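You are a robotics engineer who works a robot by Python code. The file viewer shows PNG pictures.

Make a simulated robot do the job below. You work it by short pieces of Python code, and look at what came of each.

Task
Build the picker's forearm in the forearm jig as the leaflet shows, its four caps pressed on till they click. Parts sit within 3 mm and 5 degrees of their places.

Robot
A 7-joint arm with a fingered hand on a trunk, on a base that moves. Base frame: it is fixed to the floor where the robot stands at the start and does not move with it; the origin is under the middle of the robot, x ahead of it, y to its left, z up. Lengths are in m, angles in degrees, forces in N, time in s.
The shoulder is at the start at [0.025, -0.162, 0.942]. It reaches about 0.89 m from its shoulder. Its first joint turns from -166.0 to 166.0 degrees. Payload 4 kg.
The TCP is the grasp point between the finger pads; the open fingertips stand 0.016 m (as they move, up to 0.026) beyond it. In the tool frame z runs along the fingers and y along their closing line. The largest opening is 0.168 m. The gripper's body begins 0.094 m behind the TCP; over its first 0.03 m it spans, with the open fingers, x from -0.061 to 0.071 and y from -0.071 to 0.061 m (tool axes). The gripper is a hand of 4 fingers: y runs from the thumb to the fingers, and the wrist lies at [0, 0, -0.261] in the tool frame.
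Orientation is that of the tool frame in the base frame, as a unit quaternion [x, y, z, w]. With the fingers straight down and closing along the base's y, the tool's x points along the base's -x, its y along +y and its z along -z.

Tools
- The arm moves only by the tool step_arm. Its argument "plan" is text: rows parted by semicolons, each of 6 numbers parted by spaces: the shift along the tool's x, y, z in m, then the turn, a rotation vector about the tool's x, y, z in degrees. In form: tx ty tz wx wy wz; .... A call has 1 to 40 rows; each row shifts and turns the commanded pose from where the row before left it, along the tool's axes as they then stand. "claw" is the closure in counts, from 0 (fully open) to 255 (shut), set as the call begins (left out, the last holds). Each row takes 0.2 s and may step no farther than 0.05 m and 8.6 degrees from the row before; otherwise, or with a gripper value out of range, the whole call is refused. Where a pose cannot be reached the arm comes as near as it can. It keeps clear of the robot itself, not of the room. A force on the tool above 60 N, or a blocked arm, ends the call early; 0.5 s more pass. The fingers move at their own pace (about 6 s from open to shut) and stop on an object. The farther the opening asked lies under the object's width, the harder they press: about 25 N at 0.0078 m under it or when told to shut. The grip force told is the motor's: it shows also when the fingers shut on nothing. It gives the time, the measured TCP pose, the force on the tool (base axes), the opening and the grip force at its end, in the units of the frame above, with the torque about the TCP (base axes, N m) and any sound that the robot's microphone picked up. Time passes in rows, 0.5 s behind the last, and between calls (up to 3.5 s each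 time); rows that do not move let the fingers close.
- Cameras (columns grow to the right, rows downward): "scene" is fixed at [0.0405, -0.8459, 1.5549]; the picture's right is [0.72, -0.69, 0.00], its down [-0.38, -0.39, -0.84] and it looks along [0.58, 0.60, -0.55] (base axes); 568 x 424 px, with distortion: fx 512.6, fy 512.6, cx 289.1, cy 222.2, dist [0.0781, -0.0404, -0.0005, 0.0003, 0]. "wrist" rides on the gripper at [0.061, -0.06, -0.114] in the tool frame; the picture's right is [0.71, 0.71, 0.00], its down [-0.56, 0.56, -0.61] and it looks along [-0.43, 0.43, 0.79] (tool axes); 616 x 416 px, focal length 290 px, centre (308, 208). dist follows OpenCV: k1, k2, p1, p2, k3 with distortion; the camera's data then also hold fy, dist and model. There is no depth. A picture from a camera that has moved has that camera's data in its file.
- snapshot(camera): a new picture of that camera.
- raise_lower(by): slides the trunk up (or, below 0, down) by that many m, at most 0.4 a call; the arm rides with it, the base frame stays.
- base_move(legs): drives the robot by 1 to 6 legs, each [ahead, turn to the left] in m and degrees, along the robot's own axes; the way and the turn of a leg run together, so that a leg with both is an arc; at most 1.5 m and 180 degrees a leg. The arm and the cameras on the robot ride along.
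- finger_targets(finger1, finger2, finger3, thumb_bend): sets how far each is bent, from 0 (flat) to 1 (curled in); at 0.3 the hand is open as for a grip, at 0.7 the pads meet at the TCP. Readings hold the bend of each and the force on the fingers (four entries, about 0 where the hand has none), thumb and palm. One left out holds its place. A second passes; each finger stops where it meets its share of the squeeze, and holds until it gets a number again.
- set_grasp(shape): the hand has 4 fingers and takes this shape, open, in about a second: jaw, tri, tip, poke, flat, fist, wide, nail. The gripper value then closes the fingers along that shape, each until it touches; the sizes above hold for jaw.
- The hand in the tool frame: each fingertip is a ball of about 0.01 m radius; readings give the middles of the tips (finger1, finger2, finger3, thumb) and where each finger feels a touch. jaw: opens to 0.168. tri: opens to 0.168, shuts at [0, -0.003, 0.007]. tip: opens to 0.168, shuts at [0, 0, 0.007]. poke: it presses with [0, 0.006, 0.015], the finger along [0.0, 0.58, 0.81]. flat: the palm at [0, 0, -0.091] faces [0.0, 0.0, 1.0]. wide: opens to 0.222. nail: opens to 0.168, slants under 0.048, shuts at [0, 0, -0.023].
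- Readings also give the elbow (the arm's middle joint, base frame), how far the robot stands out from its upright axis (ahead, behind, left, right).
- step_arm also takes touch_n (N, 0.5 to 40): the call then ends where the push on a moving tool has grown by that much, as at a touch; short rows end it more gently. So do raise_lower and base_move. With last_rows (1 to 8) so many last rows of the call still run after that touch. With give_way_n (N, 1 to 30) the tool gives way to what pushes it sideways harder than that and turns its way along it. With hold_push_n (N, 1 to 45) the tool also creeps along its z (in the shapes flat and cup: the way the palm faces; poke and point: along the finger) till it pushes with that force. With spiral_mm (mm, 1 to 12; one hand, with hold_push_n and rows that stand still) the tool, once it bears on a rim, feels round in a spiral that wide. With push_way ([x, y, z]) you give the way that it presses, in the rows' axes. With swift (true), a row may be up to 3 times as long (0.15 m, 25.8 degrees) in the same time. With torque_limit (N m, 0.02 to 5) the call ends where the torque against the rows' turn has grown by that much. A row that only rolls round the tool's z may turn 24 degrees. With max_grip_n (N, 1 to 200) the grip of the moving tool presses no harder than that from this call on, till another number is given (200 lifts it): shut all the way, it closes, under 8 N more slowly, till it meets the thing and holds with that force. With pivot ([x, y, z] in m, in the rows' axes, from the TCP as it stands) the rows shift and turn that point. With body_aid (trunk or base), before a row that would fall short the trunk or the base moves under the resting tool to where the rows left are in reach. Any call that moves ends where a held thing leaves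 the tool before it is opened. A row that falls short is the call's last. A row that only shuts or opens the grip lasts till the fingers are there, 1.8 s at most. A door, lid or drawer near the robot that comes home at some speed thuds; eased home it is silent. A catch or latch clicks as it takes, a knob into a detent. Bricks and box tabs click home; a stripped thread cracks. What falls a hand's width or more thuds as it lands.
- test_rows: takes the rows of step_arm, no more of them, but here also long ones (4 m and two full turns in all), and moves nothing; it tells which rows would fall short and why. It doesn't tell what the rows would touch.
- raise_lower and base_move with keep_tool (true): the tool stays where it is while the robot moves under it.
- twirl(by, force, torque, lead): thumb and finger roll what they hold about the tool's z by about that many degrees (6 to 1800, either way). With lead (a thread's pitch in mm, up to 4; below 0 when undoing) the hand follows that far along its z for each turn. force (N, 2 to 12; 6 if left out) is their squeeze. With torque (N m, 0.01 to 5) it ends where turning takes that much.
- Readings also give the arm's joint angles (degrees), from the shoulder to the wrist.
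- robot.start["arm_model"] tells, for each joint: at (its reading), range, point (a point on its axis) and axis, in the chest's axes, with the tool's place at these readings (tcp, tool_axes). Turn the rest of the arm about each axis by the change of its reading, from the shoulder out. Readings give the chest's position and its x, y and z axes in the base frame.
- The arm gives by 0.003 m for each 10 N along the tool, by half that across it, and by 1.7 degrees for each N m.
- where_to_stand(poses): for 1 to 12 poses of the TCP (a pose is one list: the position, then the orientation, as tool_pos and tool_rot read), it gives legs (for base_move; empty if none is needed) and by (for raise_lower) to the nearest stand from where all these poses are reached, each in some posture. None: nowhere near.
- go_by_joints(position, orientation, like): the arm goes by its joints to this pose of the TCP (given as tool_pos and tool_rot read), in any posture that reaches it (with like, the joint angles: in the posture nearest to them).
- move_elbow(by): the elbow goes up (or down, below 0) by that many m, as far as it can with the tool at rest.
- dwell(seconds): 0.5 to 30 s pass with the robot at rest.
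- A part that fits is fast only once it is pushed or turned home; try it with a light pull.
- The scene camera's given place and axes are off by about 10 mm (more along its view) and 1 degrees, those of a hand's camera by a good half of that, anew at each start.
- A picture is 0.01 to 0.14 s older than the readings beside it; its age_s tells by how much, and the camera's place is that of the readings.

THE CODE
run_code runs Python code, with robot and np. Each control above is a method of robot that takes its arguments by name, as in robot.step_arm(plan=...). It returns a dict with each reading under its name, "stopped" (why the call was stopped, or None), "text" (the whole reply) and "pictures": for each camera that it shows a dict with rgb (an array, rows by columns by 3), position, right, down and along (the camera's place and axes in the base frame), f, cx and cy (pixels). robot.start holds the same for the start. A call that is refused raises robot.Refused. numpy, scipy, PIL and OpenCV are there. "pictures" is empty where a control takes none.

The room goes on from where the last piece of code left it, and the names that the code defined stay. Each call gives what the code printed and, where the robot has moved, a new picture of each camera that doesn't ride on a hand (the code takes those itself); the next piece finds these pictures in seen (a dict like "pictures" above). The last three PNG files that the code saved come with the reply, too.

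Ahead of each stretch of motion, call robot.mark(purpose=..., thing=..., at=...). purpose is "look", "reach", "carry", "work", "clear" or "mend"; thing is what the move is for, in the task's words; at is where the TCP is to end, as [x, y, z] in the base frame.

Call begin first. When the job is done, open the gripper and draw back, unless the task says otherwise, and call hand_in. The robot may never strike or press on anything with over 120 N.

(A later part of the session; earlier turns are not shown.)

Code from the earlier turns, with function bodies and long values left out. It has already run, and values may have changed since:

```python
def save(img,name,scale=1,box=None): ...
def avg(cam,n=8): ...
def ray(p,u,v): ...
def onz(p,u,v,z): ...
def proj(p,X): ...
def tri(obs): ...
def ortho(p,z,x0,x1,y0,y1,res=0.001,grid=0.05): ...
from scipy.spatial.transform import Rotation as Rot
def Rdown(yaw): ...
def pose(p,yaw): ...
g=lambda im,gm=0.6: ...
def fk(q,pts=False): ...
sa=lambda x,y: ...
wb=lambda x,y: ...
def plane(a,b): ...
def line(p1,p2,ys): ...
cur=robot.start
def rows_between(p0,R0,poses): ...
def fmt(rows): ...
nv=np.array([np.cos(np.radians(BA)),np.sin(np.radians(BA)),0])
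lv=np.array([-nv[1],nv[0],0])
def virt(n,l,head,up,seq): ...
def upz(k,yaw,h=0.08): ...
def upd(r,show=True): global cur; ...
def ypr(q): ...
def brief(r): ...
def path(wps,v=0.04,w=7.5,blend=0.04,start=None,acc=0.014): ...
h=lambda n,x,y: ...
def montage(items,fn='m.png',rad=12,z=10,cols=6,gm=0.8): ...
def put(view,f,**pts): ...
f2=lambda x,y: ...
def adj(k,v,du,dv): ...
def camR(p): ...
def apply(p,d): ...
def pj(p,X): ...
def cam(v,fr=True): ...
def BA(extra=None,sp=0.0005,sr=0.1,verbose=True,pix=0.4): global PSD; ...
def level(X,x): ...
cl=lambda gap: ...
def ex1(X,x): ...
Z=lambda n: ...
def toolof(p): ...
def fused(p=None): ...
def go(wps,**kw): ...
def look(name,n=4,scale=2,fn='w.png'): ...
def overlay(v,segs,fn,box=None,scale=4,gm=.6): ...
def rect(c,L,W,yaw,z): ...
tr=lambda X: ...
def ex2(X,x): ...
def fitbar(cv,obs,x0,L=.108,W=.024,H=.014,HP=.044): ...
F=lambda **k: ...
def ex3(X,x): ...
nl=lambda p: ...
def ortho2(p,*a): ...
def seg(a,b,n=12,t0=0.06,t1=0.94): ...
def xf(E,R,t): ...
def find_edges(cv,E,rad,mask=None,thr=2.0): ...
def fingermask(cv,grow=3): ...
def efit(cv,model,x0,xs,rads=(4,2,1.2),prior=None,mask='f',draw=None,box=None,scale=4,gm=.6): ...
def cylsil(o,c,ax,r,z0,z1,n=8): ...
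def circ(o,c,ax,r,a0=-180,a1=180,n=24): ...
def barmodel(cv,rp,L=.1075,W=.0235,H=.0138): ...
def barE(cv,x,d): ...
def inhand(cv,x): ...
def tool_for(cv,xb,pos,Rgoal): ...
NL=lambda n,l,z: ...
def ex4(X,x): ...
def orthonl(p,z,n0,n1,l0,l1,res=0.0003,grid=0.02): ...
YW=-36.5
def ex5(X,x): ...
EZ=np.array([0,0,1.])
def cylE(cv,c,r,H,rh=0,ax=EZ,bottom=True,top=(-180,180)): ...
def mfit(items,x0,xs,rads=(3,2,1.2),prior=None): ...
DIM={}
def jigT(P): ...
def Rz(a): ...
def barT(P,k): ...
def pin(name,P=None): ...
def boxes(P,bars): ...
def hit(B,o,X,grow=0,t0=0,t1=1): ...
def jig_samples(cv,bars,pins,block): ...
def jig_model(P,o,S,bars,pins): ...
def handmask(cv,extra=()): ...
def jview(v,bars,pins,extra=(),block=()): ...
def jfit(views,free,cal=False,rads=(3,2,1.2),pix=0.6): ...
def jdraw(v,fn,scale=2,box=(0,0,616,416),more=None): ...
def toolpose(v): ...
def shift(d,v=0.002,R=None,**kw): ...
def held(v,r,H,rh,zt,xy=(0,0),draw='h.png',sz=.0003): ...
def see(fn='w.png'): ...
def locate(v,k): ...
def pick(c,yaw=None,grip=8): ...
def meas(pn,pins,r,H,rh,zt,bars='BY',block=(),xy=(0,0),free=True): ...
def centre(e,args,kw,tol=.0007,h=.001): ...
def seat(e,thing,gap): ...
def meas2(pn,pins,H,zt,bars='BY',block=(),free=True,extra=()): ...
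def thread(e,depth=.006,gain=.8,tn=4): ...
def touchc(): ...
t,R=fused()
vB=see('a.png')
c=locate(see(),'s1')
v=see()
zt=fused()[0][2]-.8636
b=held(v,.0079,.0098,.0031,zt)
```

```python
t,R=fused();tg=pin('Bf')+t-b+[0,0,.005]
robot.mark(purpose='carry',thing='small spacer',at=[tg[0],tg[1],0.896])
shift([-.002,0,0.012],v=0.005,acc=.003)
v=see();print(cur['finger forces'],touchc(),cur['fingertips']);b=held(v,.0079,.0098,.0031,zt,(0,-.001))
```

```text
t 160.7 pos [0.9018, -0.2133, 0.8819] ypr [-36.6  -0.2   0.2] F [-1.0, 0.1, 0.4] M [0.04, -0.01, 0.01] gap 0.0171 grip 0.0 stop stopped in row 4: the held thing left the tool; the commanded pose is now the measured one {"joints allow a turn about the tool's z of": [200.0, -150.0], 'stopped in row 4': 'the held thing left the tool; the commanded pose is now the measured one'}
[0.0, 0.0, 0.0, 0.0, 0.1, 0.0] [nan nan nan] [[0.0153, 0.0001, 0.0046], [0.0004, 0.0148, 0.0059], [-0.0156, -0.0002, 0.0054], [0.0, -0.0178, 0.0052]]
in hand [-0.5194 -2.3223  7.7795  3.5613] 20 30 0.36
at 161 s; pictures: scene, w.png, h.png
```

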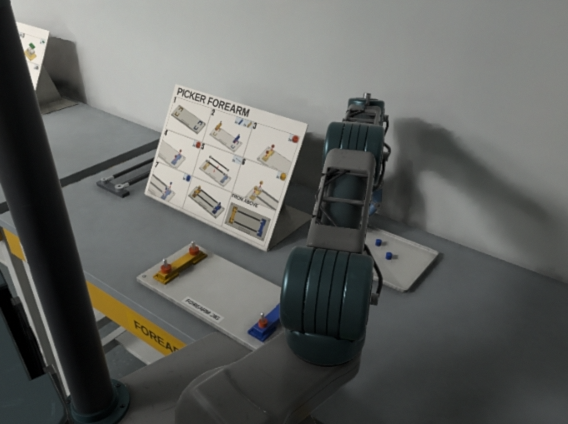

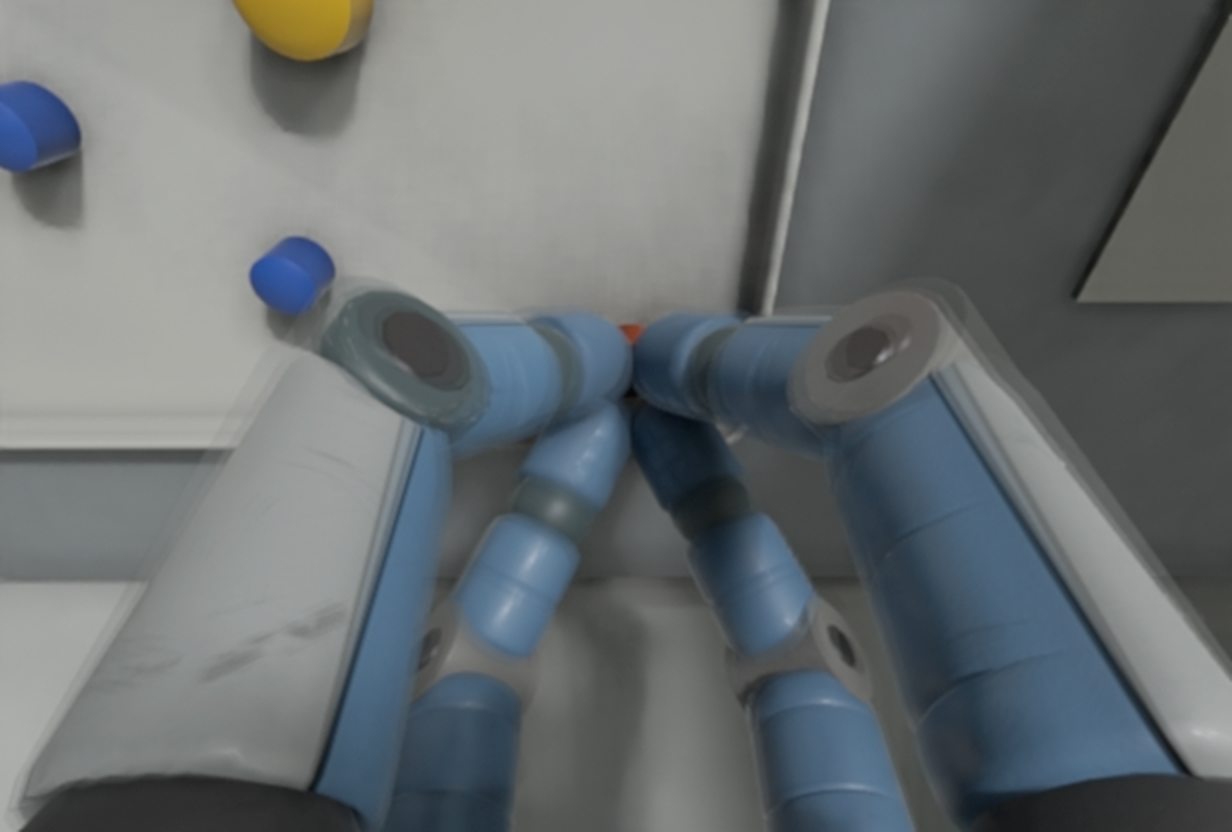

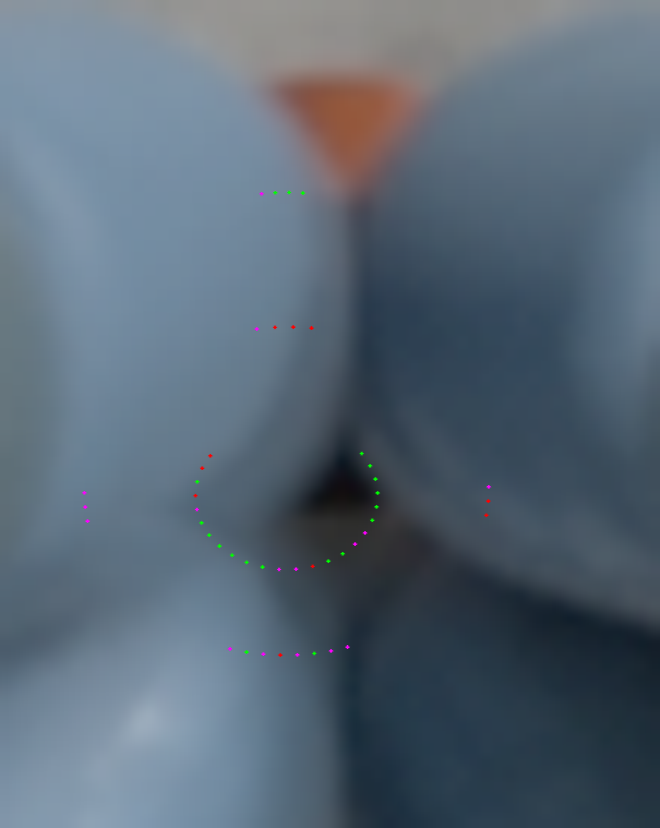

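```python
robot.mark(purpose='mend',thing='small spacer',at=[0.899,-0.2125,0.872])
shift(-0.003*nv,v=0.003,claw=cl(.025),max_grip_n=8,extra=3)
DIM['s1'][:2]=[0.9015,-0.2125]
v=see();c=locate(v,'s1');print(nl(np.r_[c,0]),nl(np.r_[c,0]-fused()[0]),cur['fingertips'])
save(orthonl(cam(v),.860,.78,.90,-.46,-.29,0.00015,.01),'a.png')
```

```text
t 162.1 pos [0.8977, -0.2126, 0.8824] ypr [-36.5  -0.1   0. ] F [-0.1, -0.1, -0.1] M [0.01, 0.01, -0.03] gap 0.0242 grip 0.1 stop None {'mean force': [-0.19, -0.3, -0.01], "joints allow a turn about the tool's z of": [200.0, -150.0]}
s1 at [ 0.9012 -0.2126] shift [-0.2794 -0.1102] 67 72 tool [ 0.8977 -0.213   0.882 ]
[ 0.8599 -0.3435  0.    ] [ 0.0035 -0.0002 -0.882 ] [[0.022, -0.0003, 0.0072], [-0.0001, 0.0218, 0.0074], [-0.0219, 0.0002, 0.0074], [0.0001, -0.0225, 0.0071]]
at 162 s; pictures: scene, w.png, h.png, a.png
```

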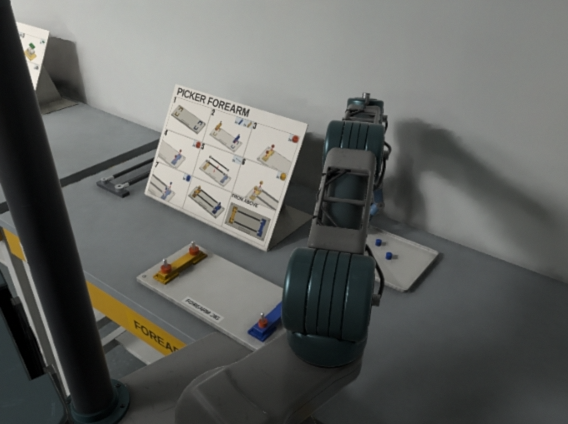

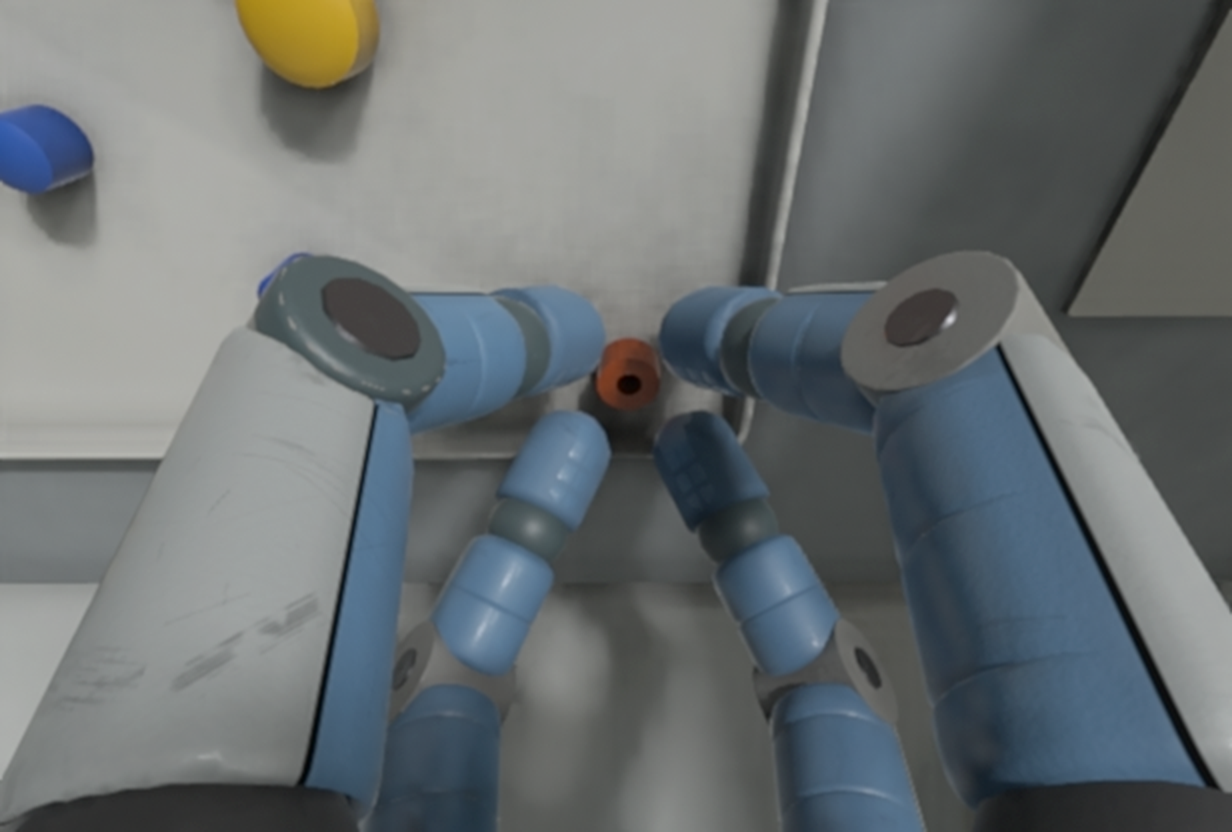

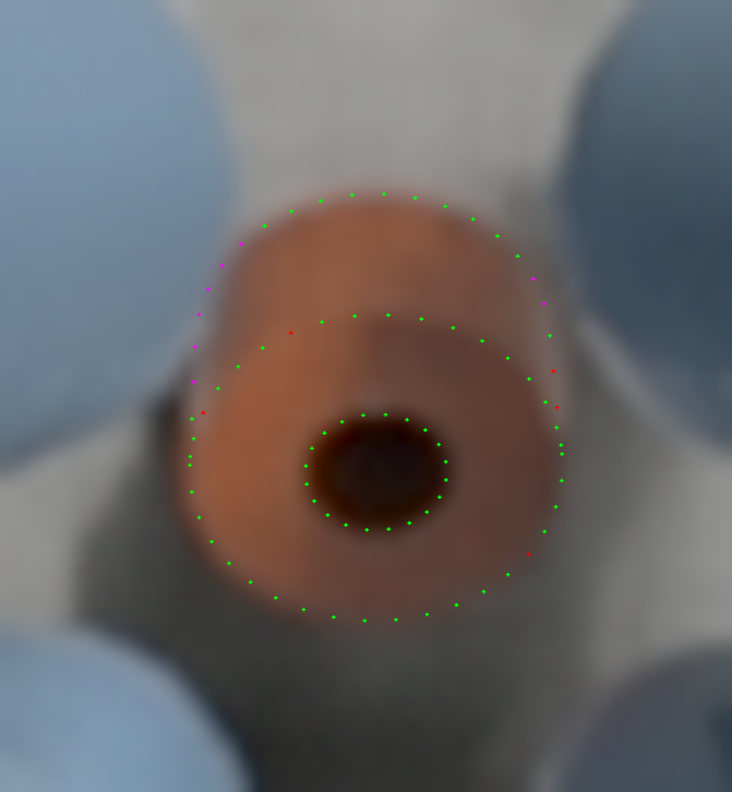

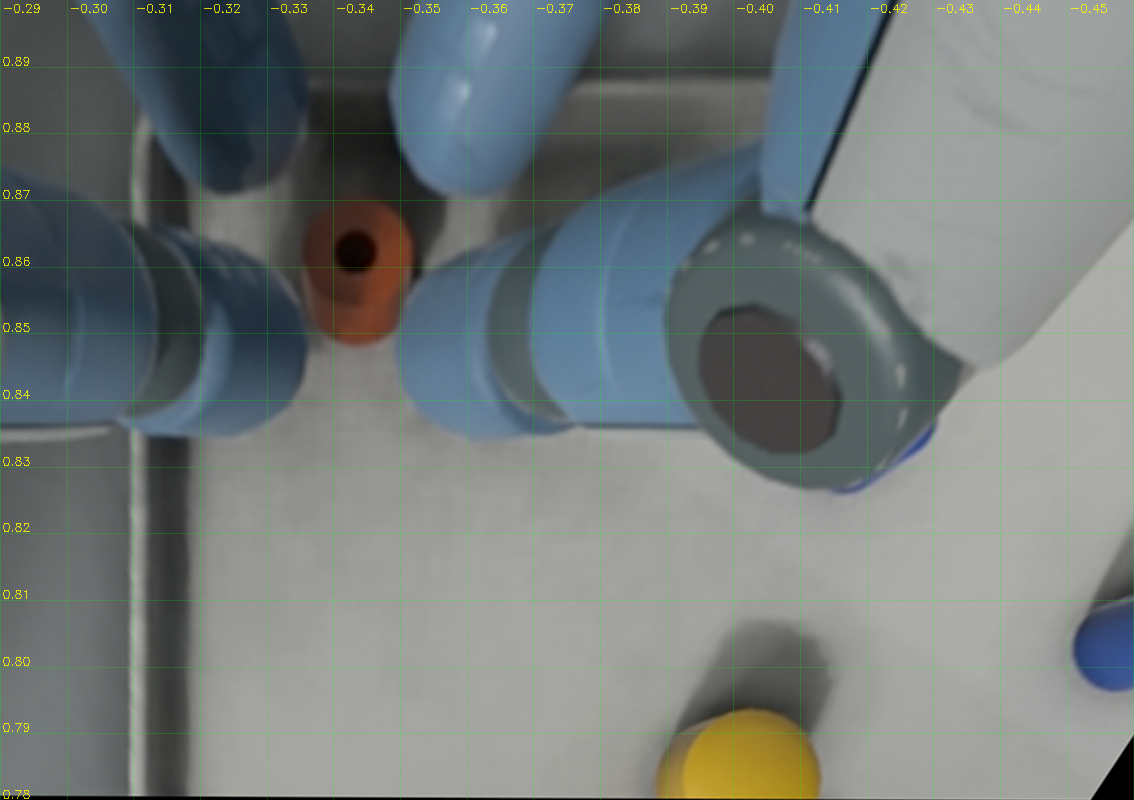

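```python
t,R=fused();tg=t+.0018*nv
go([(tg-[0,0,.003],R),(tg-[0,0,.014],R)],v=0.002,blend=.001,touch_n=2.5,test=False)
print(nl(np.r_[c,0]-fused()[0]));assert fused()[0][2]<.873
upd(robot.step_arm(plan=Z(2),claw=255,max_grip_n=8))
v=see();zt=fused()[0][2]-.8636;print(zt,cur['finger forces'],touchc(),cur['fingertips']);b=held(v,.0079,.0098,.0031,zt)
```

```text
t 164.3 pos [0.9011, -0.2131, 0.8715] ypr [-36.5  -0.1   0. ] F [-0.1, 0.4, -0.3] M [-0.02, 0.01, -0.02] gap 0.0245 grip 0.1 stop stopped in row 8: the force on the tool changed by as much as was asked; the commanded pose now lies on the row's line, as far along as the tool got {'touch': [None, None, None, [0.0005, -0.023, 0.018]], "joints allow a turn about the tool's z of": [200.0, -150.0], 'stopped in row 8': "the force on the tool changed by as much as was asked; the commanded pose now lies on the row's line, as far along as the tool got"}
[ 0.0013  0.0006 -0.8719]
t 165.5 pos [0.9013, -0.2131, 0.8714] ypr [-36.5  -0.1   0. ] F [0.6, -0.2, 0.4] M [-0.01, 0.05, 0.02] gap 0.0111 grip 8.5 stop None {'mean force': [0.01, -0.07, 0.88], 'touch': [[0.0081, 0.0, 0.0081], [-0.0001, 0.0072, 0.0082], [-0.0074, 0.0001, 0.0082], [-0.0002, -0.0071, 0.0088]], "joints allow a turn about the tool's z of": [200.0, -150.0]}
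0.008208340565427963 [6.3, 7.0, 6.9, 0.0, 7.1, 0.0] [0.35  0.05  8.325] [[0.015, 0.0001, 0.0065], [0.0002, 0.0146, 0.0066], [-0.0137, -0.0004, 0.0069], [0.0002, -0.0138, 0.0059]]
in hand [0.6708 0.0036 8.192  3.1603] 24 24 0.3
at 166 s; pictures: scene, w.png, h.png
```

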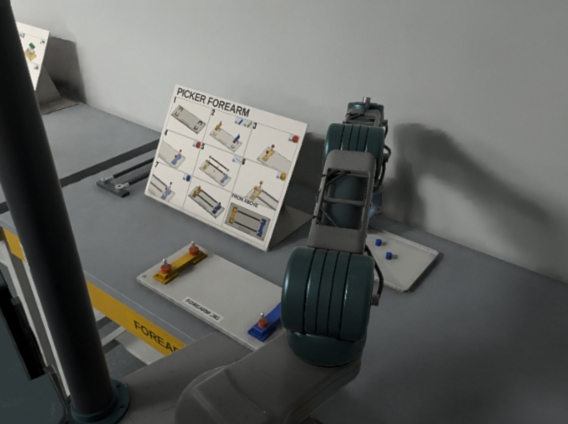

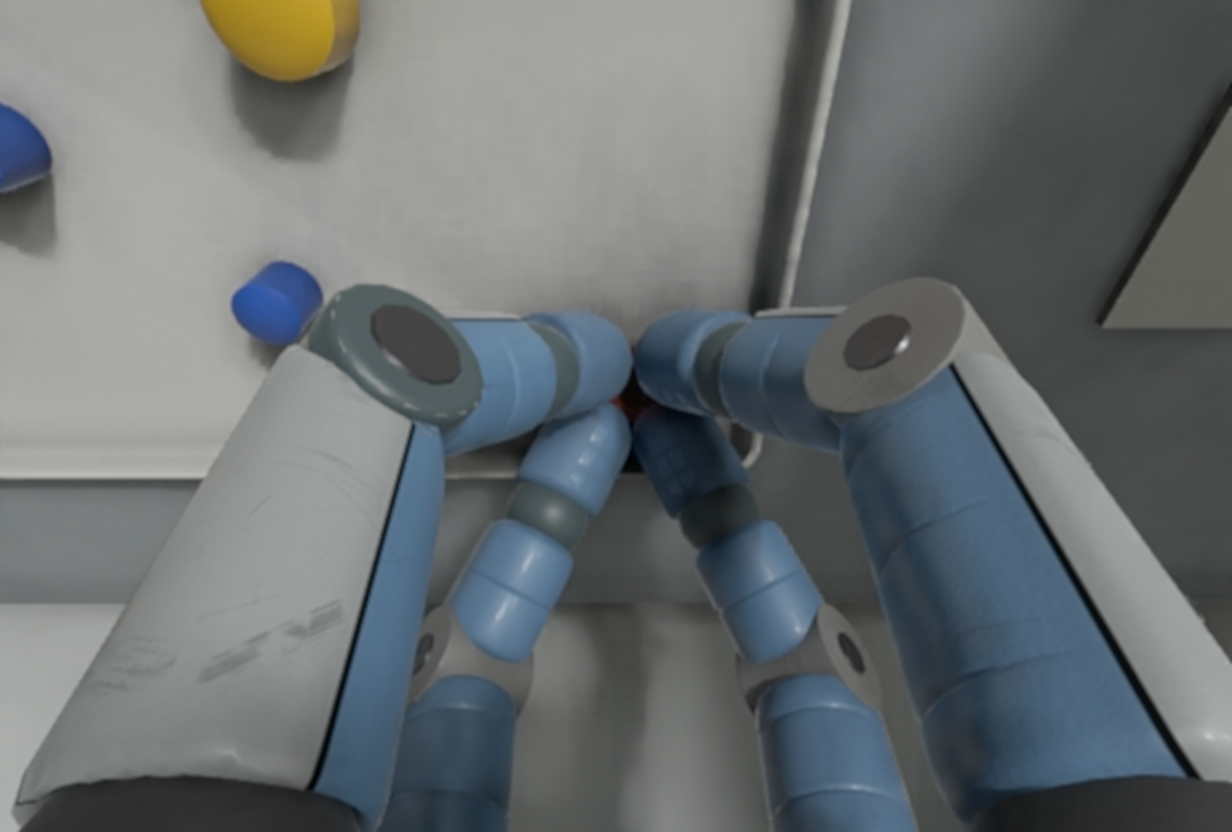

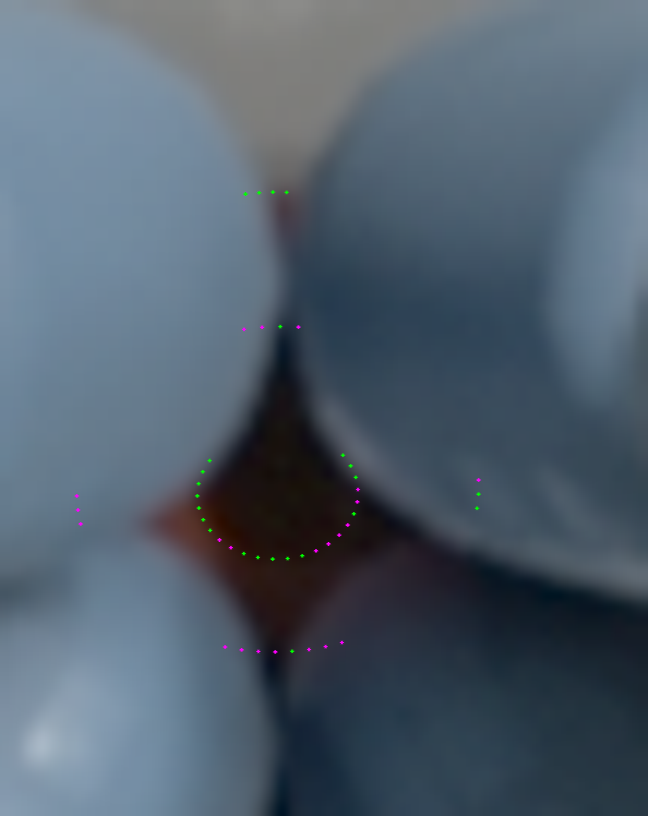

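```python
TC=[touchc(),np.array([.67,0,8.2])]
BLKB=[(pin('Bn')-EZ*.025,.011)];PB2={'Bn':.018,'Bf':.029}
jview(vB,'BY',PB2,block=BLKB);jfit([vB],['Bn','Bl','By'])
t,R=fused();tg=pin('Bf')+t-b+[0,0,.005]
robot.mark(purpose='carry',thing='small spacer',at=[tg[0],tg[1],0.896])
go([([t[0],t[1],.91],R),(NL(.62,-.385,.945),R),([tg[0],tg[1],.948],R),(tg,R)],v=0.035,acc=0.007,blend=0.04,extra=1)
print(tg,cur['finger forces'])
if cur['stopped'] is None: e=meas2('Bf',PB2,.0098,zt,block=BLKB)
```

```text
a31 107 90 [-0.03  0.    0.35 -0.01 -0.01 -0.01]
t 169.1 pos [0.5818, -0.3056, 0.9308] ypr [-36.5  -0.1   0. ] F [-0.8, -0.5, -0.3] M [0.01, 0.0, -0.01] gap 0.0111 grip 7.5 stop None {'touch': [[0.0082, 0.0002, 0.0084], [-0.0005, 0.0068, 0.008], [-0.0064, 0.0002, 0.0082], [0.0002, -0.0066, 0.0075]], "joints allow a turn about the tool's z of": [170.0, -180.0]}
[ 0.5814 -0.306   0.9307] [6.3, 6.6, 6.6, 0.0, 6.9, 0.0]
a39 77 66 [ 0.19  0.25 -0.46 -0.01  0.02  0.01]
a39 tool [ 0.5816 -0.3053  0.9303] touch [0.9   0.1   8.025] [0.64 0.05] bar [ 0.43 -0.44 -0.23] offset n,l,z mm [-0.7305 -0.8889 -5.0755]
at 169 s; pictures: scene, w.png, h.png
```

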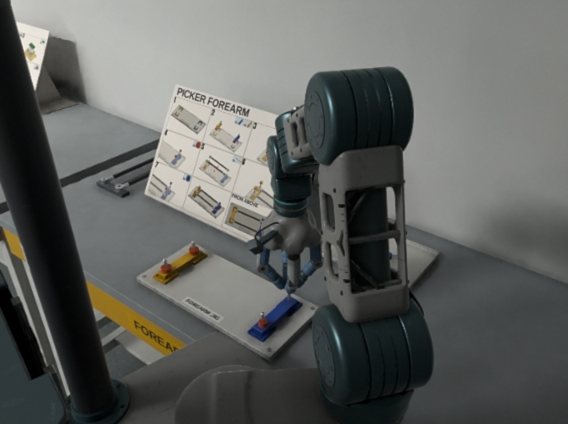

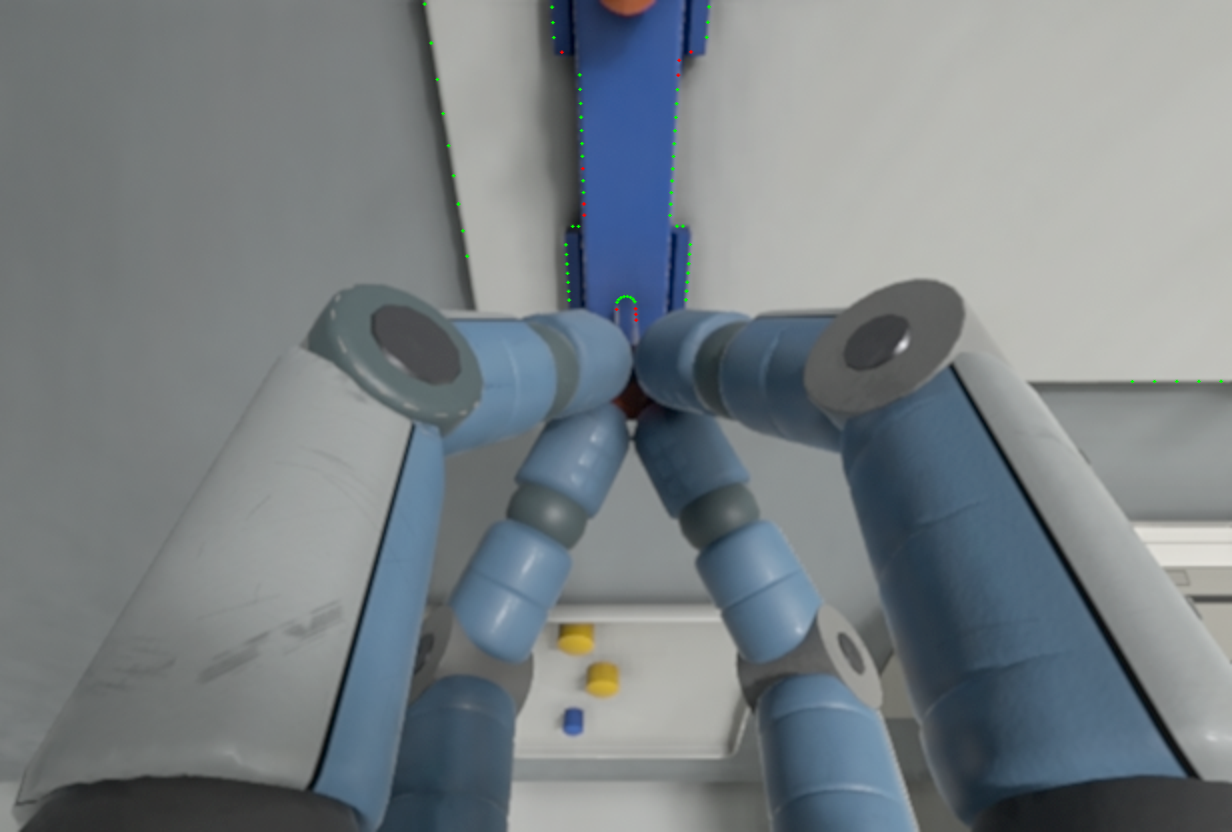

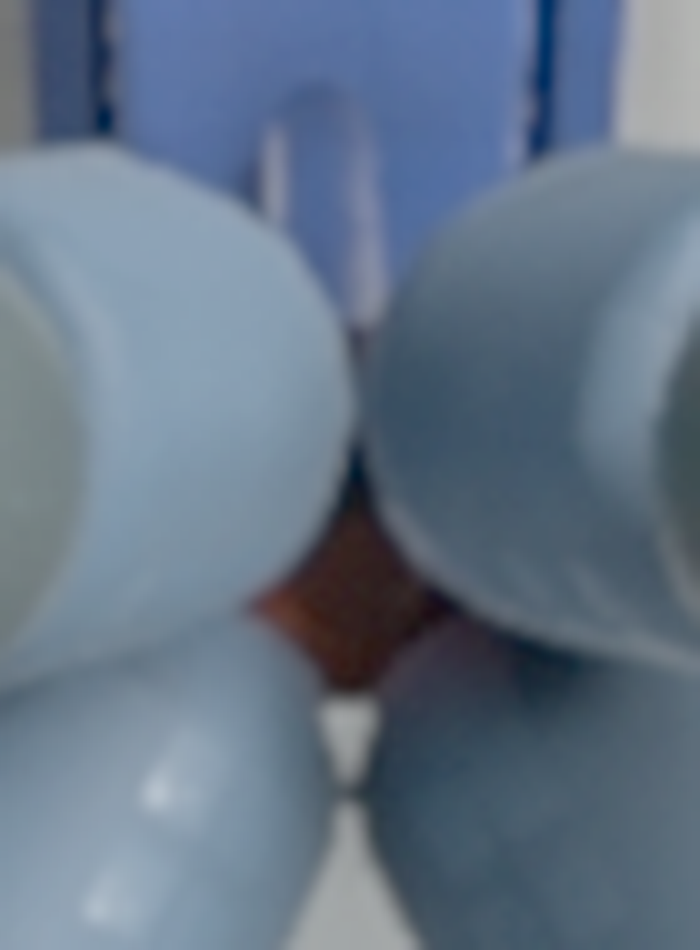

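```python
thread(e,gain=.6);e=meas2('Bf',PB2,.0098,zt,block=BLKB);print(cur['finger forces'])
```

```text
t 172.4 pos [0.583, -0.3062, 0.9189] ypr [-36.5  -0.1   0. ] F [-2.1, -0.4, -0.6] M [0.02, 0.04, -0.01] gap 0.0116 grip 7.9 stop None {'touch': [[0.0078, -0.0006, 0.0082], [0.0003, 0.0071, 0.008], [-0.0071, 0.0001, 0.0083], [0.0001, -0.0086, 0.0084]], "joints allow a turn about the tool's z of": [170.0, -180.0]}
a40 58 51 [ 0.25  0.02 -0.3   0.01  0.02 -0.  ]
a40 tool [ 0.5824 -0.3064  0.9185] touch [ 0.35  -0.75   8.225] [ 0.5675 -0.15  ] bar [ 0.83 -0.53 -0.62] offset n,l,z mm [-0.7471  0.0674  6.9991]
[7.2, 7.0, 6.6, 0.1, 6.9, 0.0]
at 172 s; pictures: scene, w.png, h.png
```

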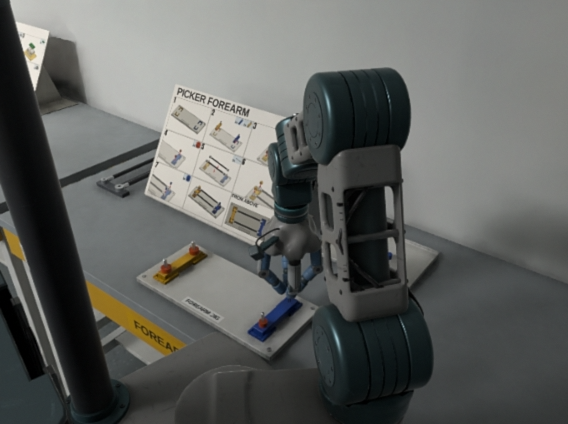

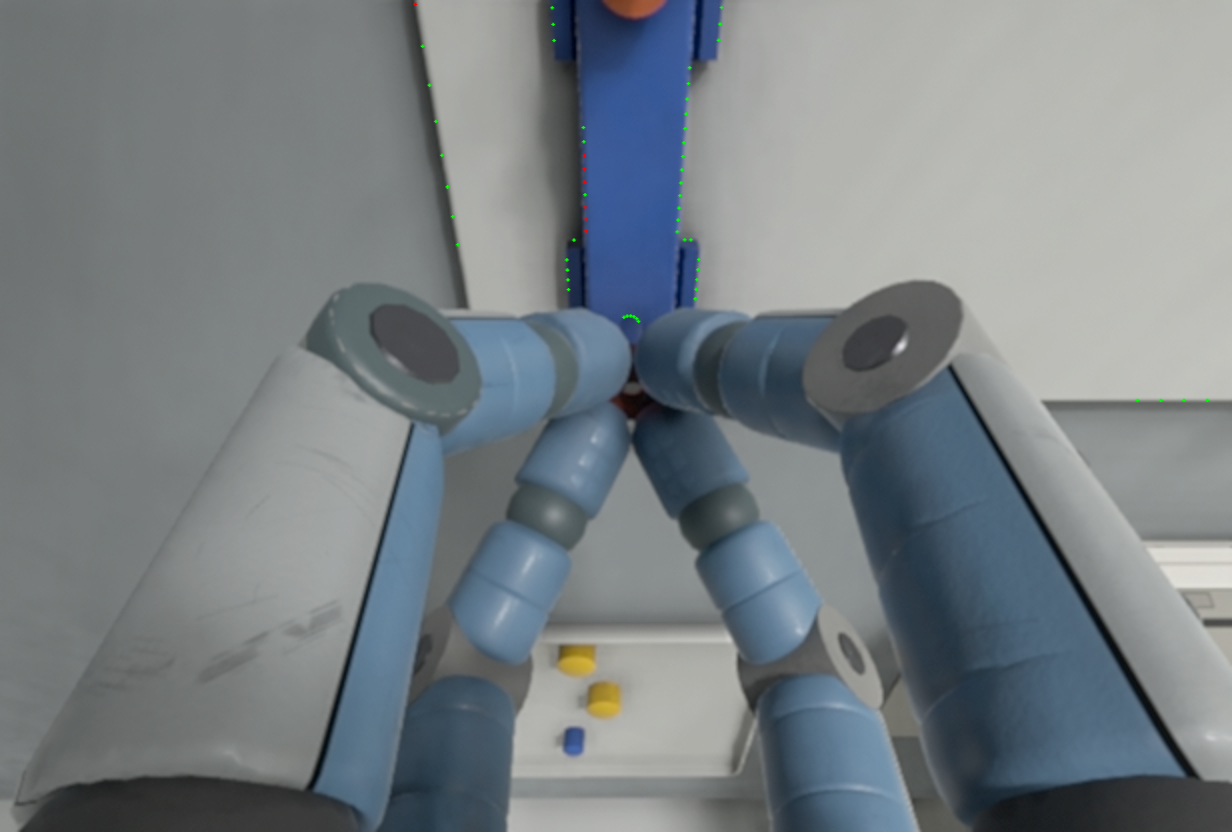

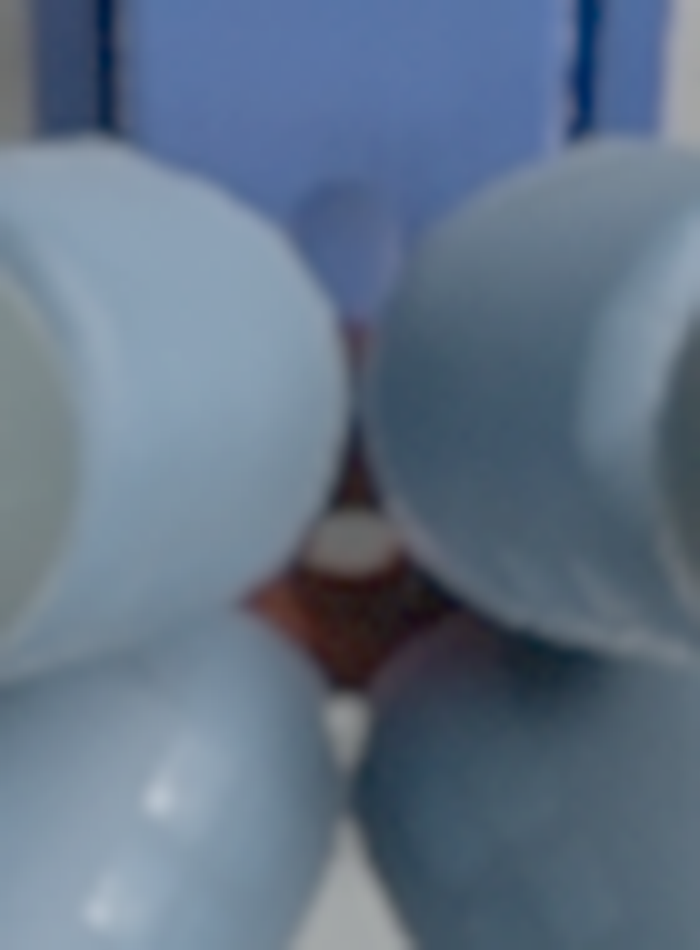

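```python
shift([-.0008,0,e[2]-0.0295],v=0.003,touch_n=6,give_way_n=2)
t,R=fused();print(t)
robot.mark(purpose='clear',thing='small spacer',at=[t[0],t[1],0.945])
upd(robot.step_arm(plan=Z(1),claw=cl(.03)))
go([([t[0],t[1],0.945],R)],v=0.025,acc=0.01)
vB2=see('w.png')
S=cam('S')
for z in(.87,.88,.89): print(z,nl(onz(S,70+49.3-.5,120+66.1-.5,z)),nl(onz(S,70+33.8-.5,120+59.1-.5,z)))
print(nl(onz(S,70+52.8-.5,120+77.8-.5,.85)),nl(onz(S,70+60-.5,120+74.3-.5,.85)),nl(onz(S,70+26.5-.5,120+65.3-.5,.85)))
print('left foot',nl(onz(cam('w0'),*wb(872,515)[1:],0)))
```

```text
t 174.4 pos [0.5814, -0.3061, 0.8964] ypr [-36.6  -0.1   0.1] F [0.2, -0.3, 0.3] M [0.01, -0.02, -0.01] gap 0.0122 grip 7.6 stop None {'touch': [[0.0075, -0.0001, 0.008], [0.0004, 0.0067, 0.0084], [-0.0065, 0.0003, 0.008], [-0.0005, -0.007, 0.008]], "joints allow a turn about the tool's z of": [160.0, -180.0]}
[ 0.5812 -0.3062  0.8961]
t 175.4 pos [0.5813, -0.3062, 0.8963] ypr [-36.5  -0.1   0. ] F [-0.4, 0.7, 0.2] M [0.01, -0.02, 0.03] gap 0.0314 grip 0.1 stop None {'mean force': [-0.09, -0.09, 0.0], "joints allow a turn about the tool's z of": [160.0, -180.0]}
t 176.6 pos [0.5804, -0.3073, 0.9431] ypr [-36.5  -0.1   0.1] F [-1.0, 0.1, -0.1] M [0.03, 0.01, 0.02] gap 0.0316 grip 0.1 stop None {"joints allow a turn about the tool's z of": [160.0, -180.0]}
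0.87 [0.6254 0.2517 0.87  ] [0.6244 0.3155 0.87  ]
0.88 [0.6152 0.236  0.88  ] [0.6142 0.2989 0.88  ]
0.89 [0.605  0.2204 0.89  ] [0.604  0.2823 0.89  ]
[0.6114 0.2248 0.85  ] [0.6348 0.2247 0.85  ] [0.6106 0.3346 0.85  ]
left foot [0.3901 0.3586 0.    ]
at 177 s; pictures: scene, w.png
```

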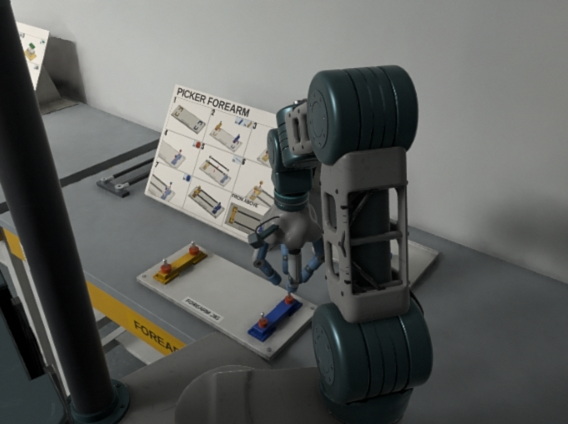

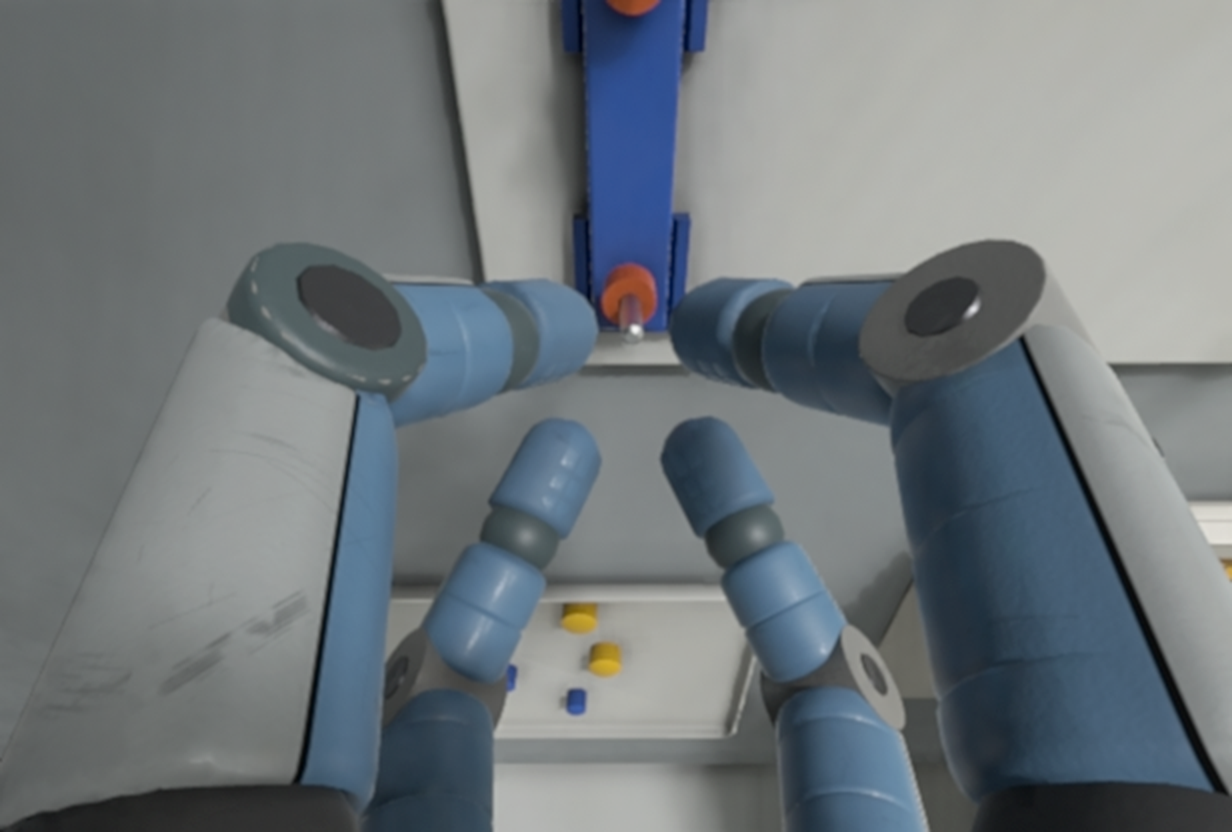

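```python
print('trunk',tri([(cam('S'),*sa(112,865)[1:]),(cam('w0'),*wb(1000,470)[1:])]))
def virt(n,l,head,seq):
    c=NL(n,l,0);Rb=Rot.from_euler('z',head,degrees=True);c0=np.r_[cur['chest position'][:2],0];R0=Rot.from_matrix(np.array(cur['chest axes']).T)
    ps=[(R0.apply(Rb.inv().apply(np.array(p)-c))+c0,R0*Rb.inv()*(Rdown(y) if np.isscalar(y) else y)) for p,y in seq]
    return robot.test_rows(plan=fmt(rows_between(cur['tool_pos'],Rot.from_quat(cur['tool_rot']),ps)))['text'].split('fingertips')[0]
lean=lambda axis,a,yaw:Rot.from_rotvec(axis*a,degrees=True)*Rdown(yaw)
for st in[(0.17,-0.11,8.5)]:
    print(virt(*st,[(NL(.58,.30,.96),-110),(NL(.753,.312,.92),-126.5),(NL(.753,.312,.872),-126.5),(NL(.753,.312,.93),-126.5),(NL(.5,.28,.95),-126.5),(NL(.5,.0,.95),-36.5),(NL(.529,-.257,.94),-36.5),(NL(.529,-.257,.895),-36.5),(NL(.449,-.257,.895),-36.5)]))
    print(virt(*st,[(NL(.58,.30,.96),-110),(NL(.753,.25,.872),lean(nv,-12,-126.5)),(NL(.753,.28,.93),lean(nv,-12,-126.5)),(NL(.5,.28,.95),lean(nv,-12,-126.5)),(NL(.5,.0,.95),lean(lv,12,-216.5)),(NL(.529,-.257,.94),lean(lv,12,-216.5)),(NL(.529,-.257,.895),lean(lv,12,-216.5)),(NL(.449,-.257,.895),lean(lv,12,-216.5))]))
    print(virt(*st,[(NL(.55,-.36,.96),-36.5),(NL(.836,-.42,.93),-36.5),(NL(.836,-.42,.872),-36.5),(NL(.55,-.36,.96),-36.5),(NL(.449,-.127,.95),-36.5),(NL(.449,-.127,.91),-36.5),(NL(.55,-.36,.96),-36.5),(NL(.804,-.463,.872),-36.5),(NL(.449,-.387,.91),-36.5)]))
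```

```text
trunk (array([ 0.1459, -0.0825,  0.7598]), [0.0015471352411361942, 0.0015471352411360892])
every row is in reach

would fall short: row 3 (row 3: the arm can't take that pose from this posture; short by 0.036 m and 0.0 degrees; another posture of the arm reaches the last pose; with body_aid the robot looks for a place from which the rows are in reach)

every row is in reach
at 177 s; pictures: scene
```

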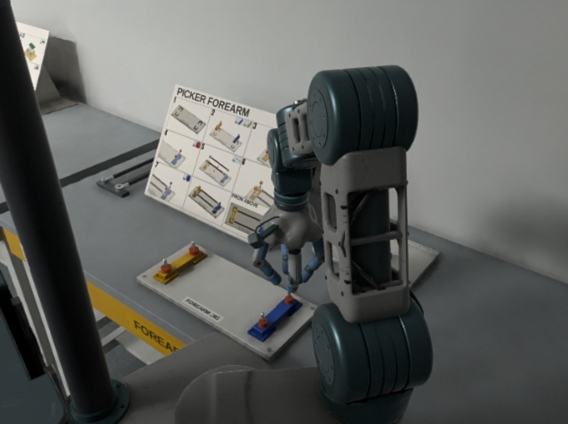

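```python
cB=NL(.165,-.11,0)
robot.mark(purpose='reach',thing='rod',at=list(NL(.753,.312,.872)))
def bearing():
    d=cB[:2]-np.array(cur['chest position'][:2]);h=np.degrees(np.arctan2(cur['chest axes'][0][1],cur['chest axes'][0][0]));return np.linalg.norm(d),np.degrees(np.arctan2(d[1],d[0])),h
d,az,h=bearing();print(d,az,h)
upd(robot.base_move(legs=[[0,az-h]]));d,az,h=bearing();print(d,az,h)
if cur['stopped'] is None:
    arc=2*(az-h)
    upd(robot.base_move(legs=[[float(d),float(arc)],[0,float(8.5-h-arc)]]))
print(cur['robot x, y, heading'],nl(np.array(cur['chest position'])),nl(np.array(cur['tool_pos'])));vR0=see()
```

```text
0.40770949364316295 96.6130690117251 -7.643107654258681
t 181.2 pos [-0.0259, -0.1805, 0.9439] ypr [65.7 -0.1  0.1] F [-0.6, 0.3, 0.1] M [0.01, -0.03, 0.02] gap 0.0316 grip 0.0 stop None {}
0.4076332459259419 96.64261211919104 94.4909902398926
t 187.3 pos [0.4563, 0.2026, 0.9432] ypr [-17.4  -0.1   0. ] F [0.5, -0.4, -0.1] M [0.0, -0.03, -0.02] gap 0.0316 grip 0.1 stop None {}
[0.1771, -0.0871, 11.6] [ 0.165  -0.1119  1.1036] [0.4812 0.1329 0.9432]
at 187 s; pictures: scene, w.png
```

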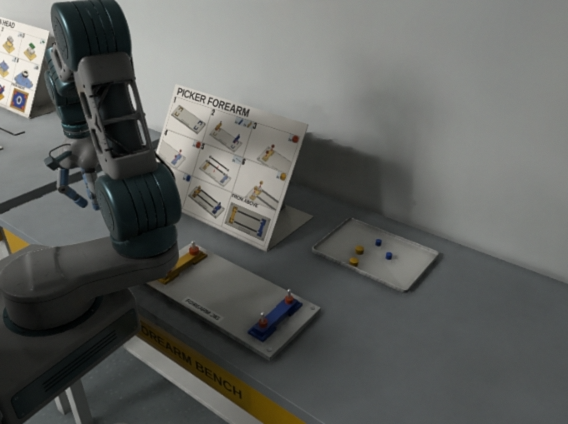

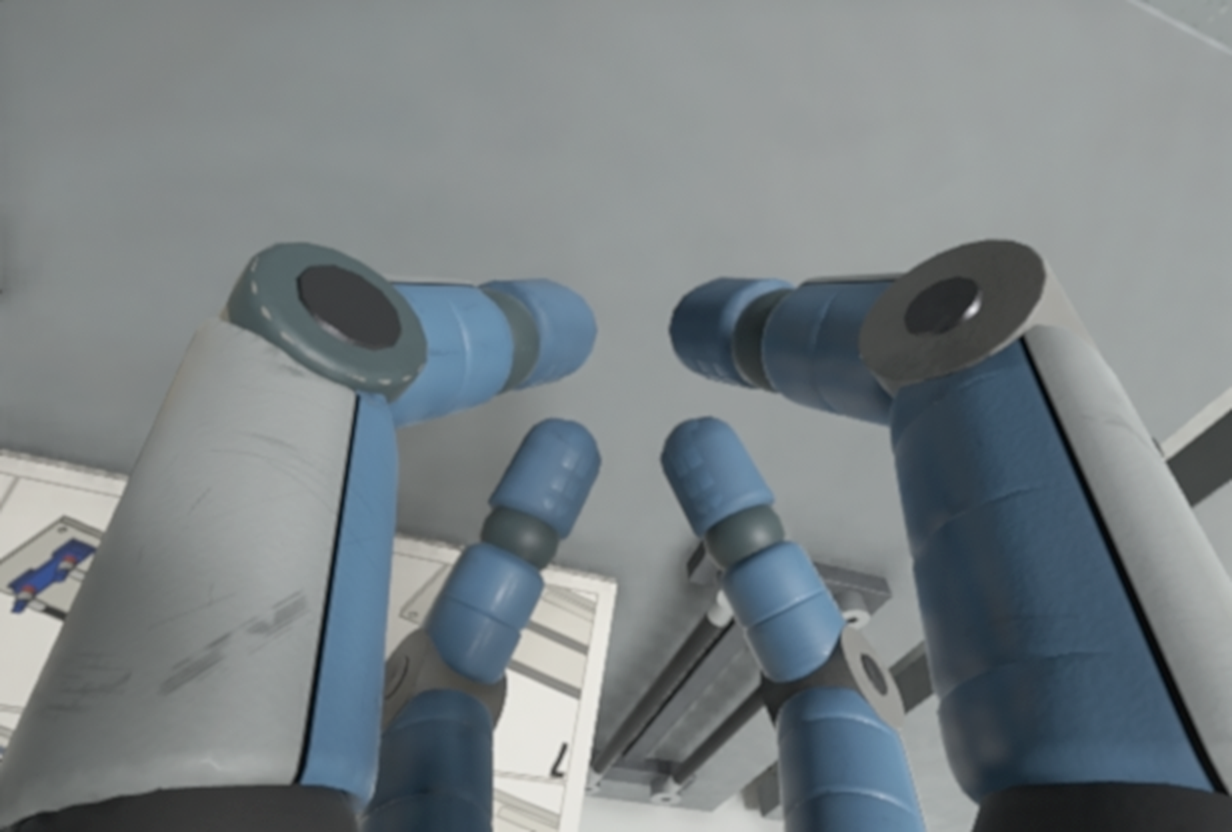

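```python
cv=cam(vR0);print(nl(onz(cv,*f2(617,578),.85)),nl(onz(cv,*f2(856,621),.872)),nl(onz(cv,*f2(665,797),.872)))
go([(NL(.56,.28,.955),Rdown(-65)),(NL(.64,.315,.95),Rdown(-95))],v=0.035,acc=0.008)
vR1=see('a.png')
go([(NL(.753,.315,.93),Rdown(-126.5))],v=0.035,acc=0.008,extra=1)
vR2=see('b.png');print(cur['joint angles'])
```

```text
[0.6579 0.1906 0.85  ] [0.6242 0.3126 0.872 ] [0.8848 0.3081 0.872 ]
t 190.5 pos [0.5846, 0.4072, 0.9507] ypr [-94.9   0.1  -0.1] F [-0.2, 0.0, -0.2] M [-0.04, 0.01, -0.02] gap 0.0316 grip 0.0 stop None {"joints allow a turn about the tool's z of": [100.0, -240.0]}
t 192.7 pos [0.6994, 0.4226, 0.9279] ypr [-126.3    0.2   -0.1] F [-0.4, 0.4, 0.3] M [0.01, 0.03, 0.0] gap 0.0316 grip 0.1 stop None {"joints allow a turn about the tool's z of": [80.0, -310.0]}
[-12.4, -30.3, 57.6, 44.6, -0.3, 77.8, 90.9]
at 193 s; pictures: scene, a.png, b.png
```

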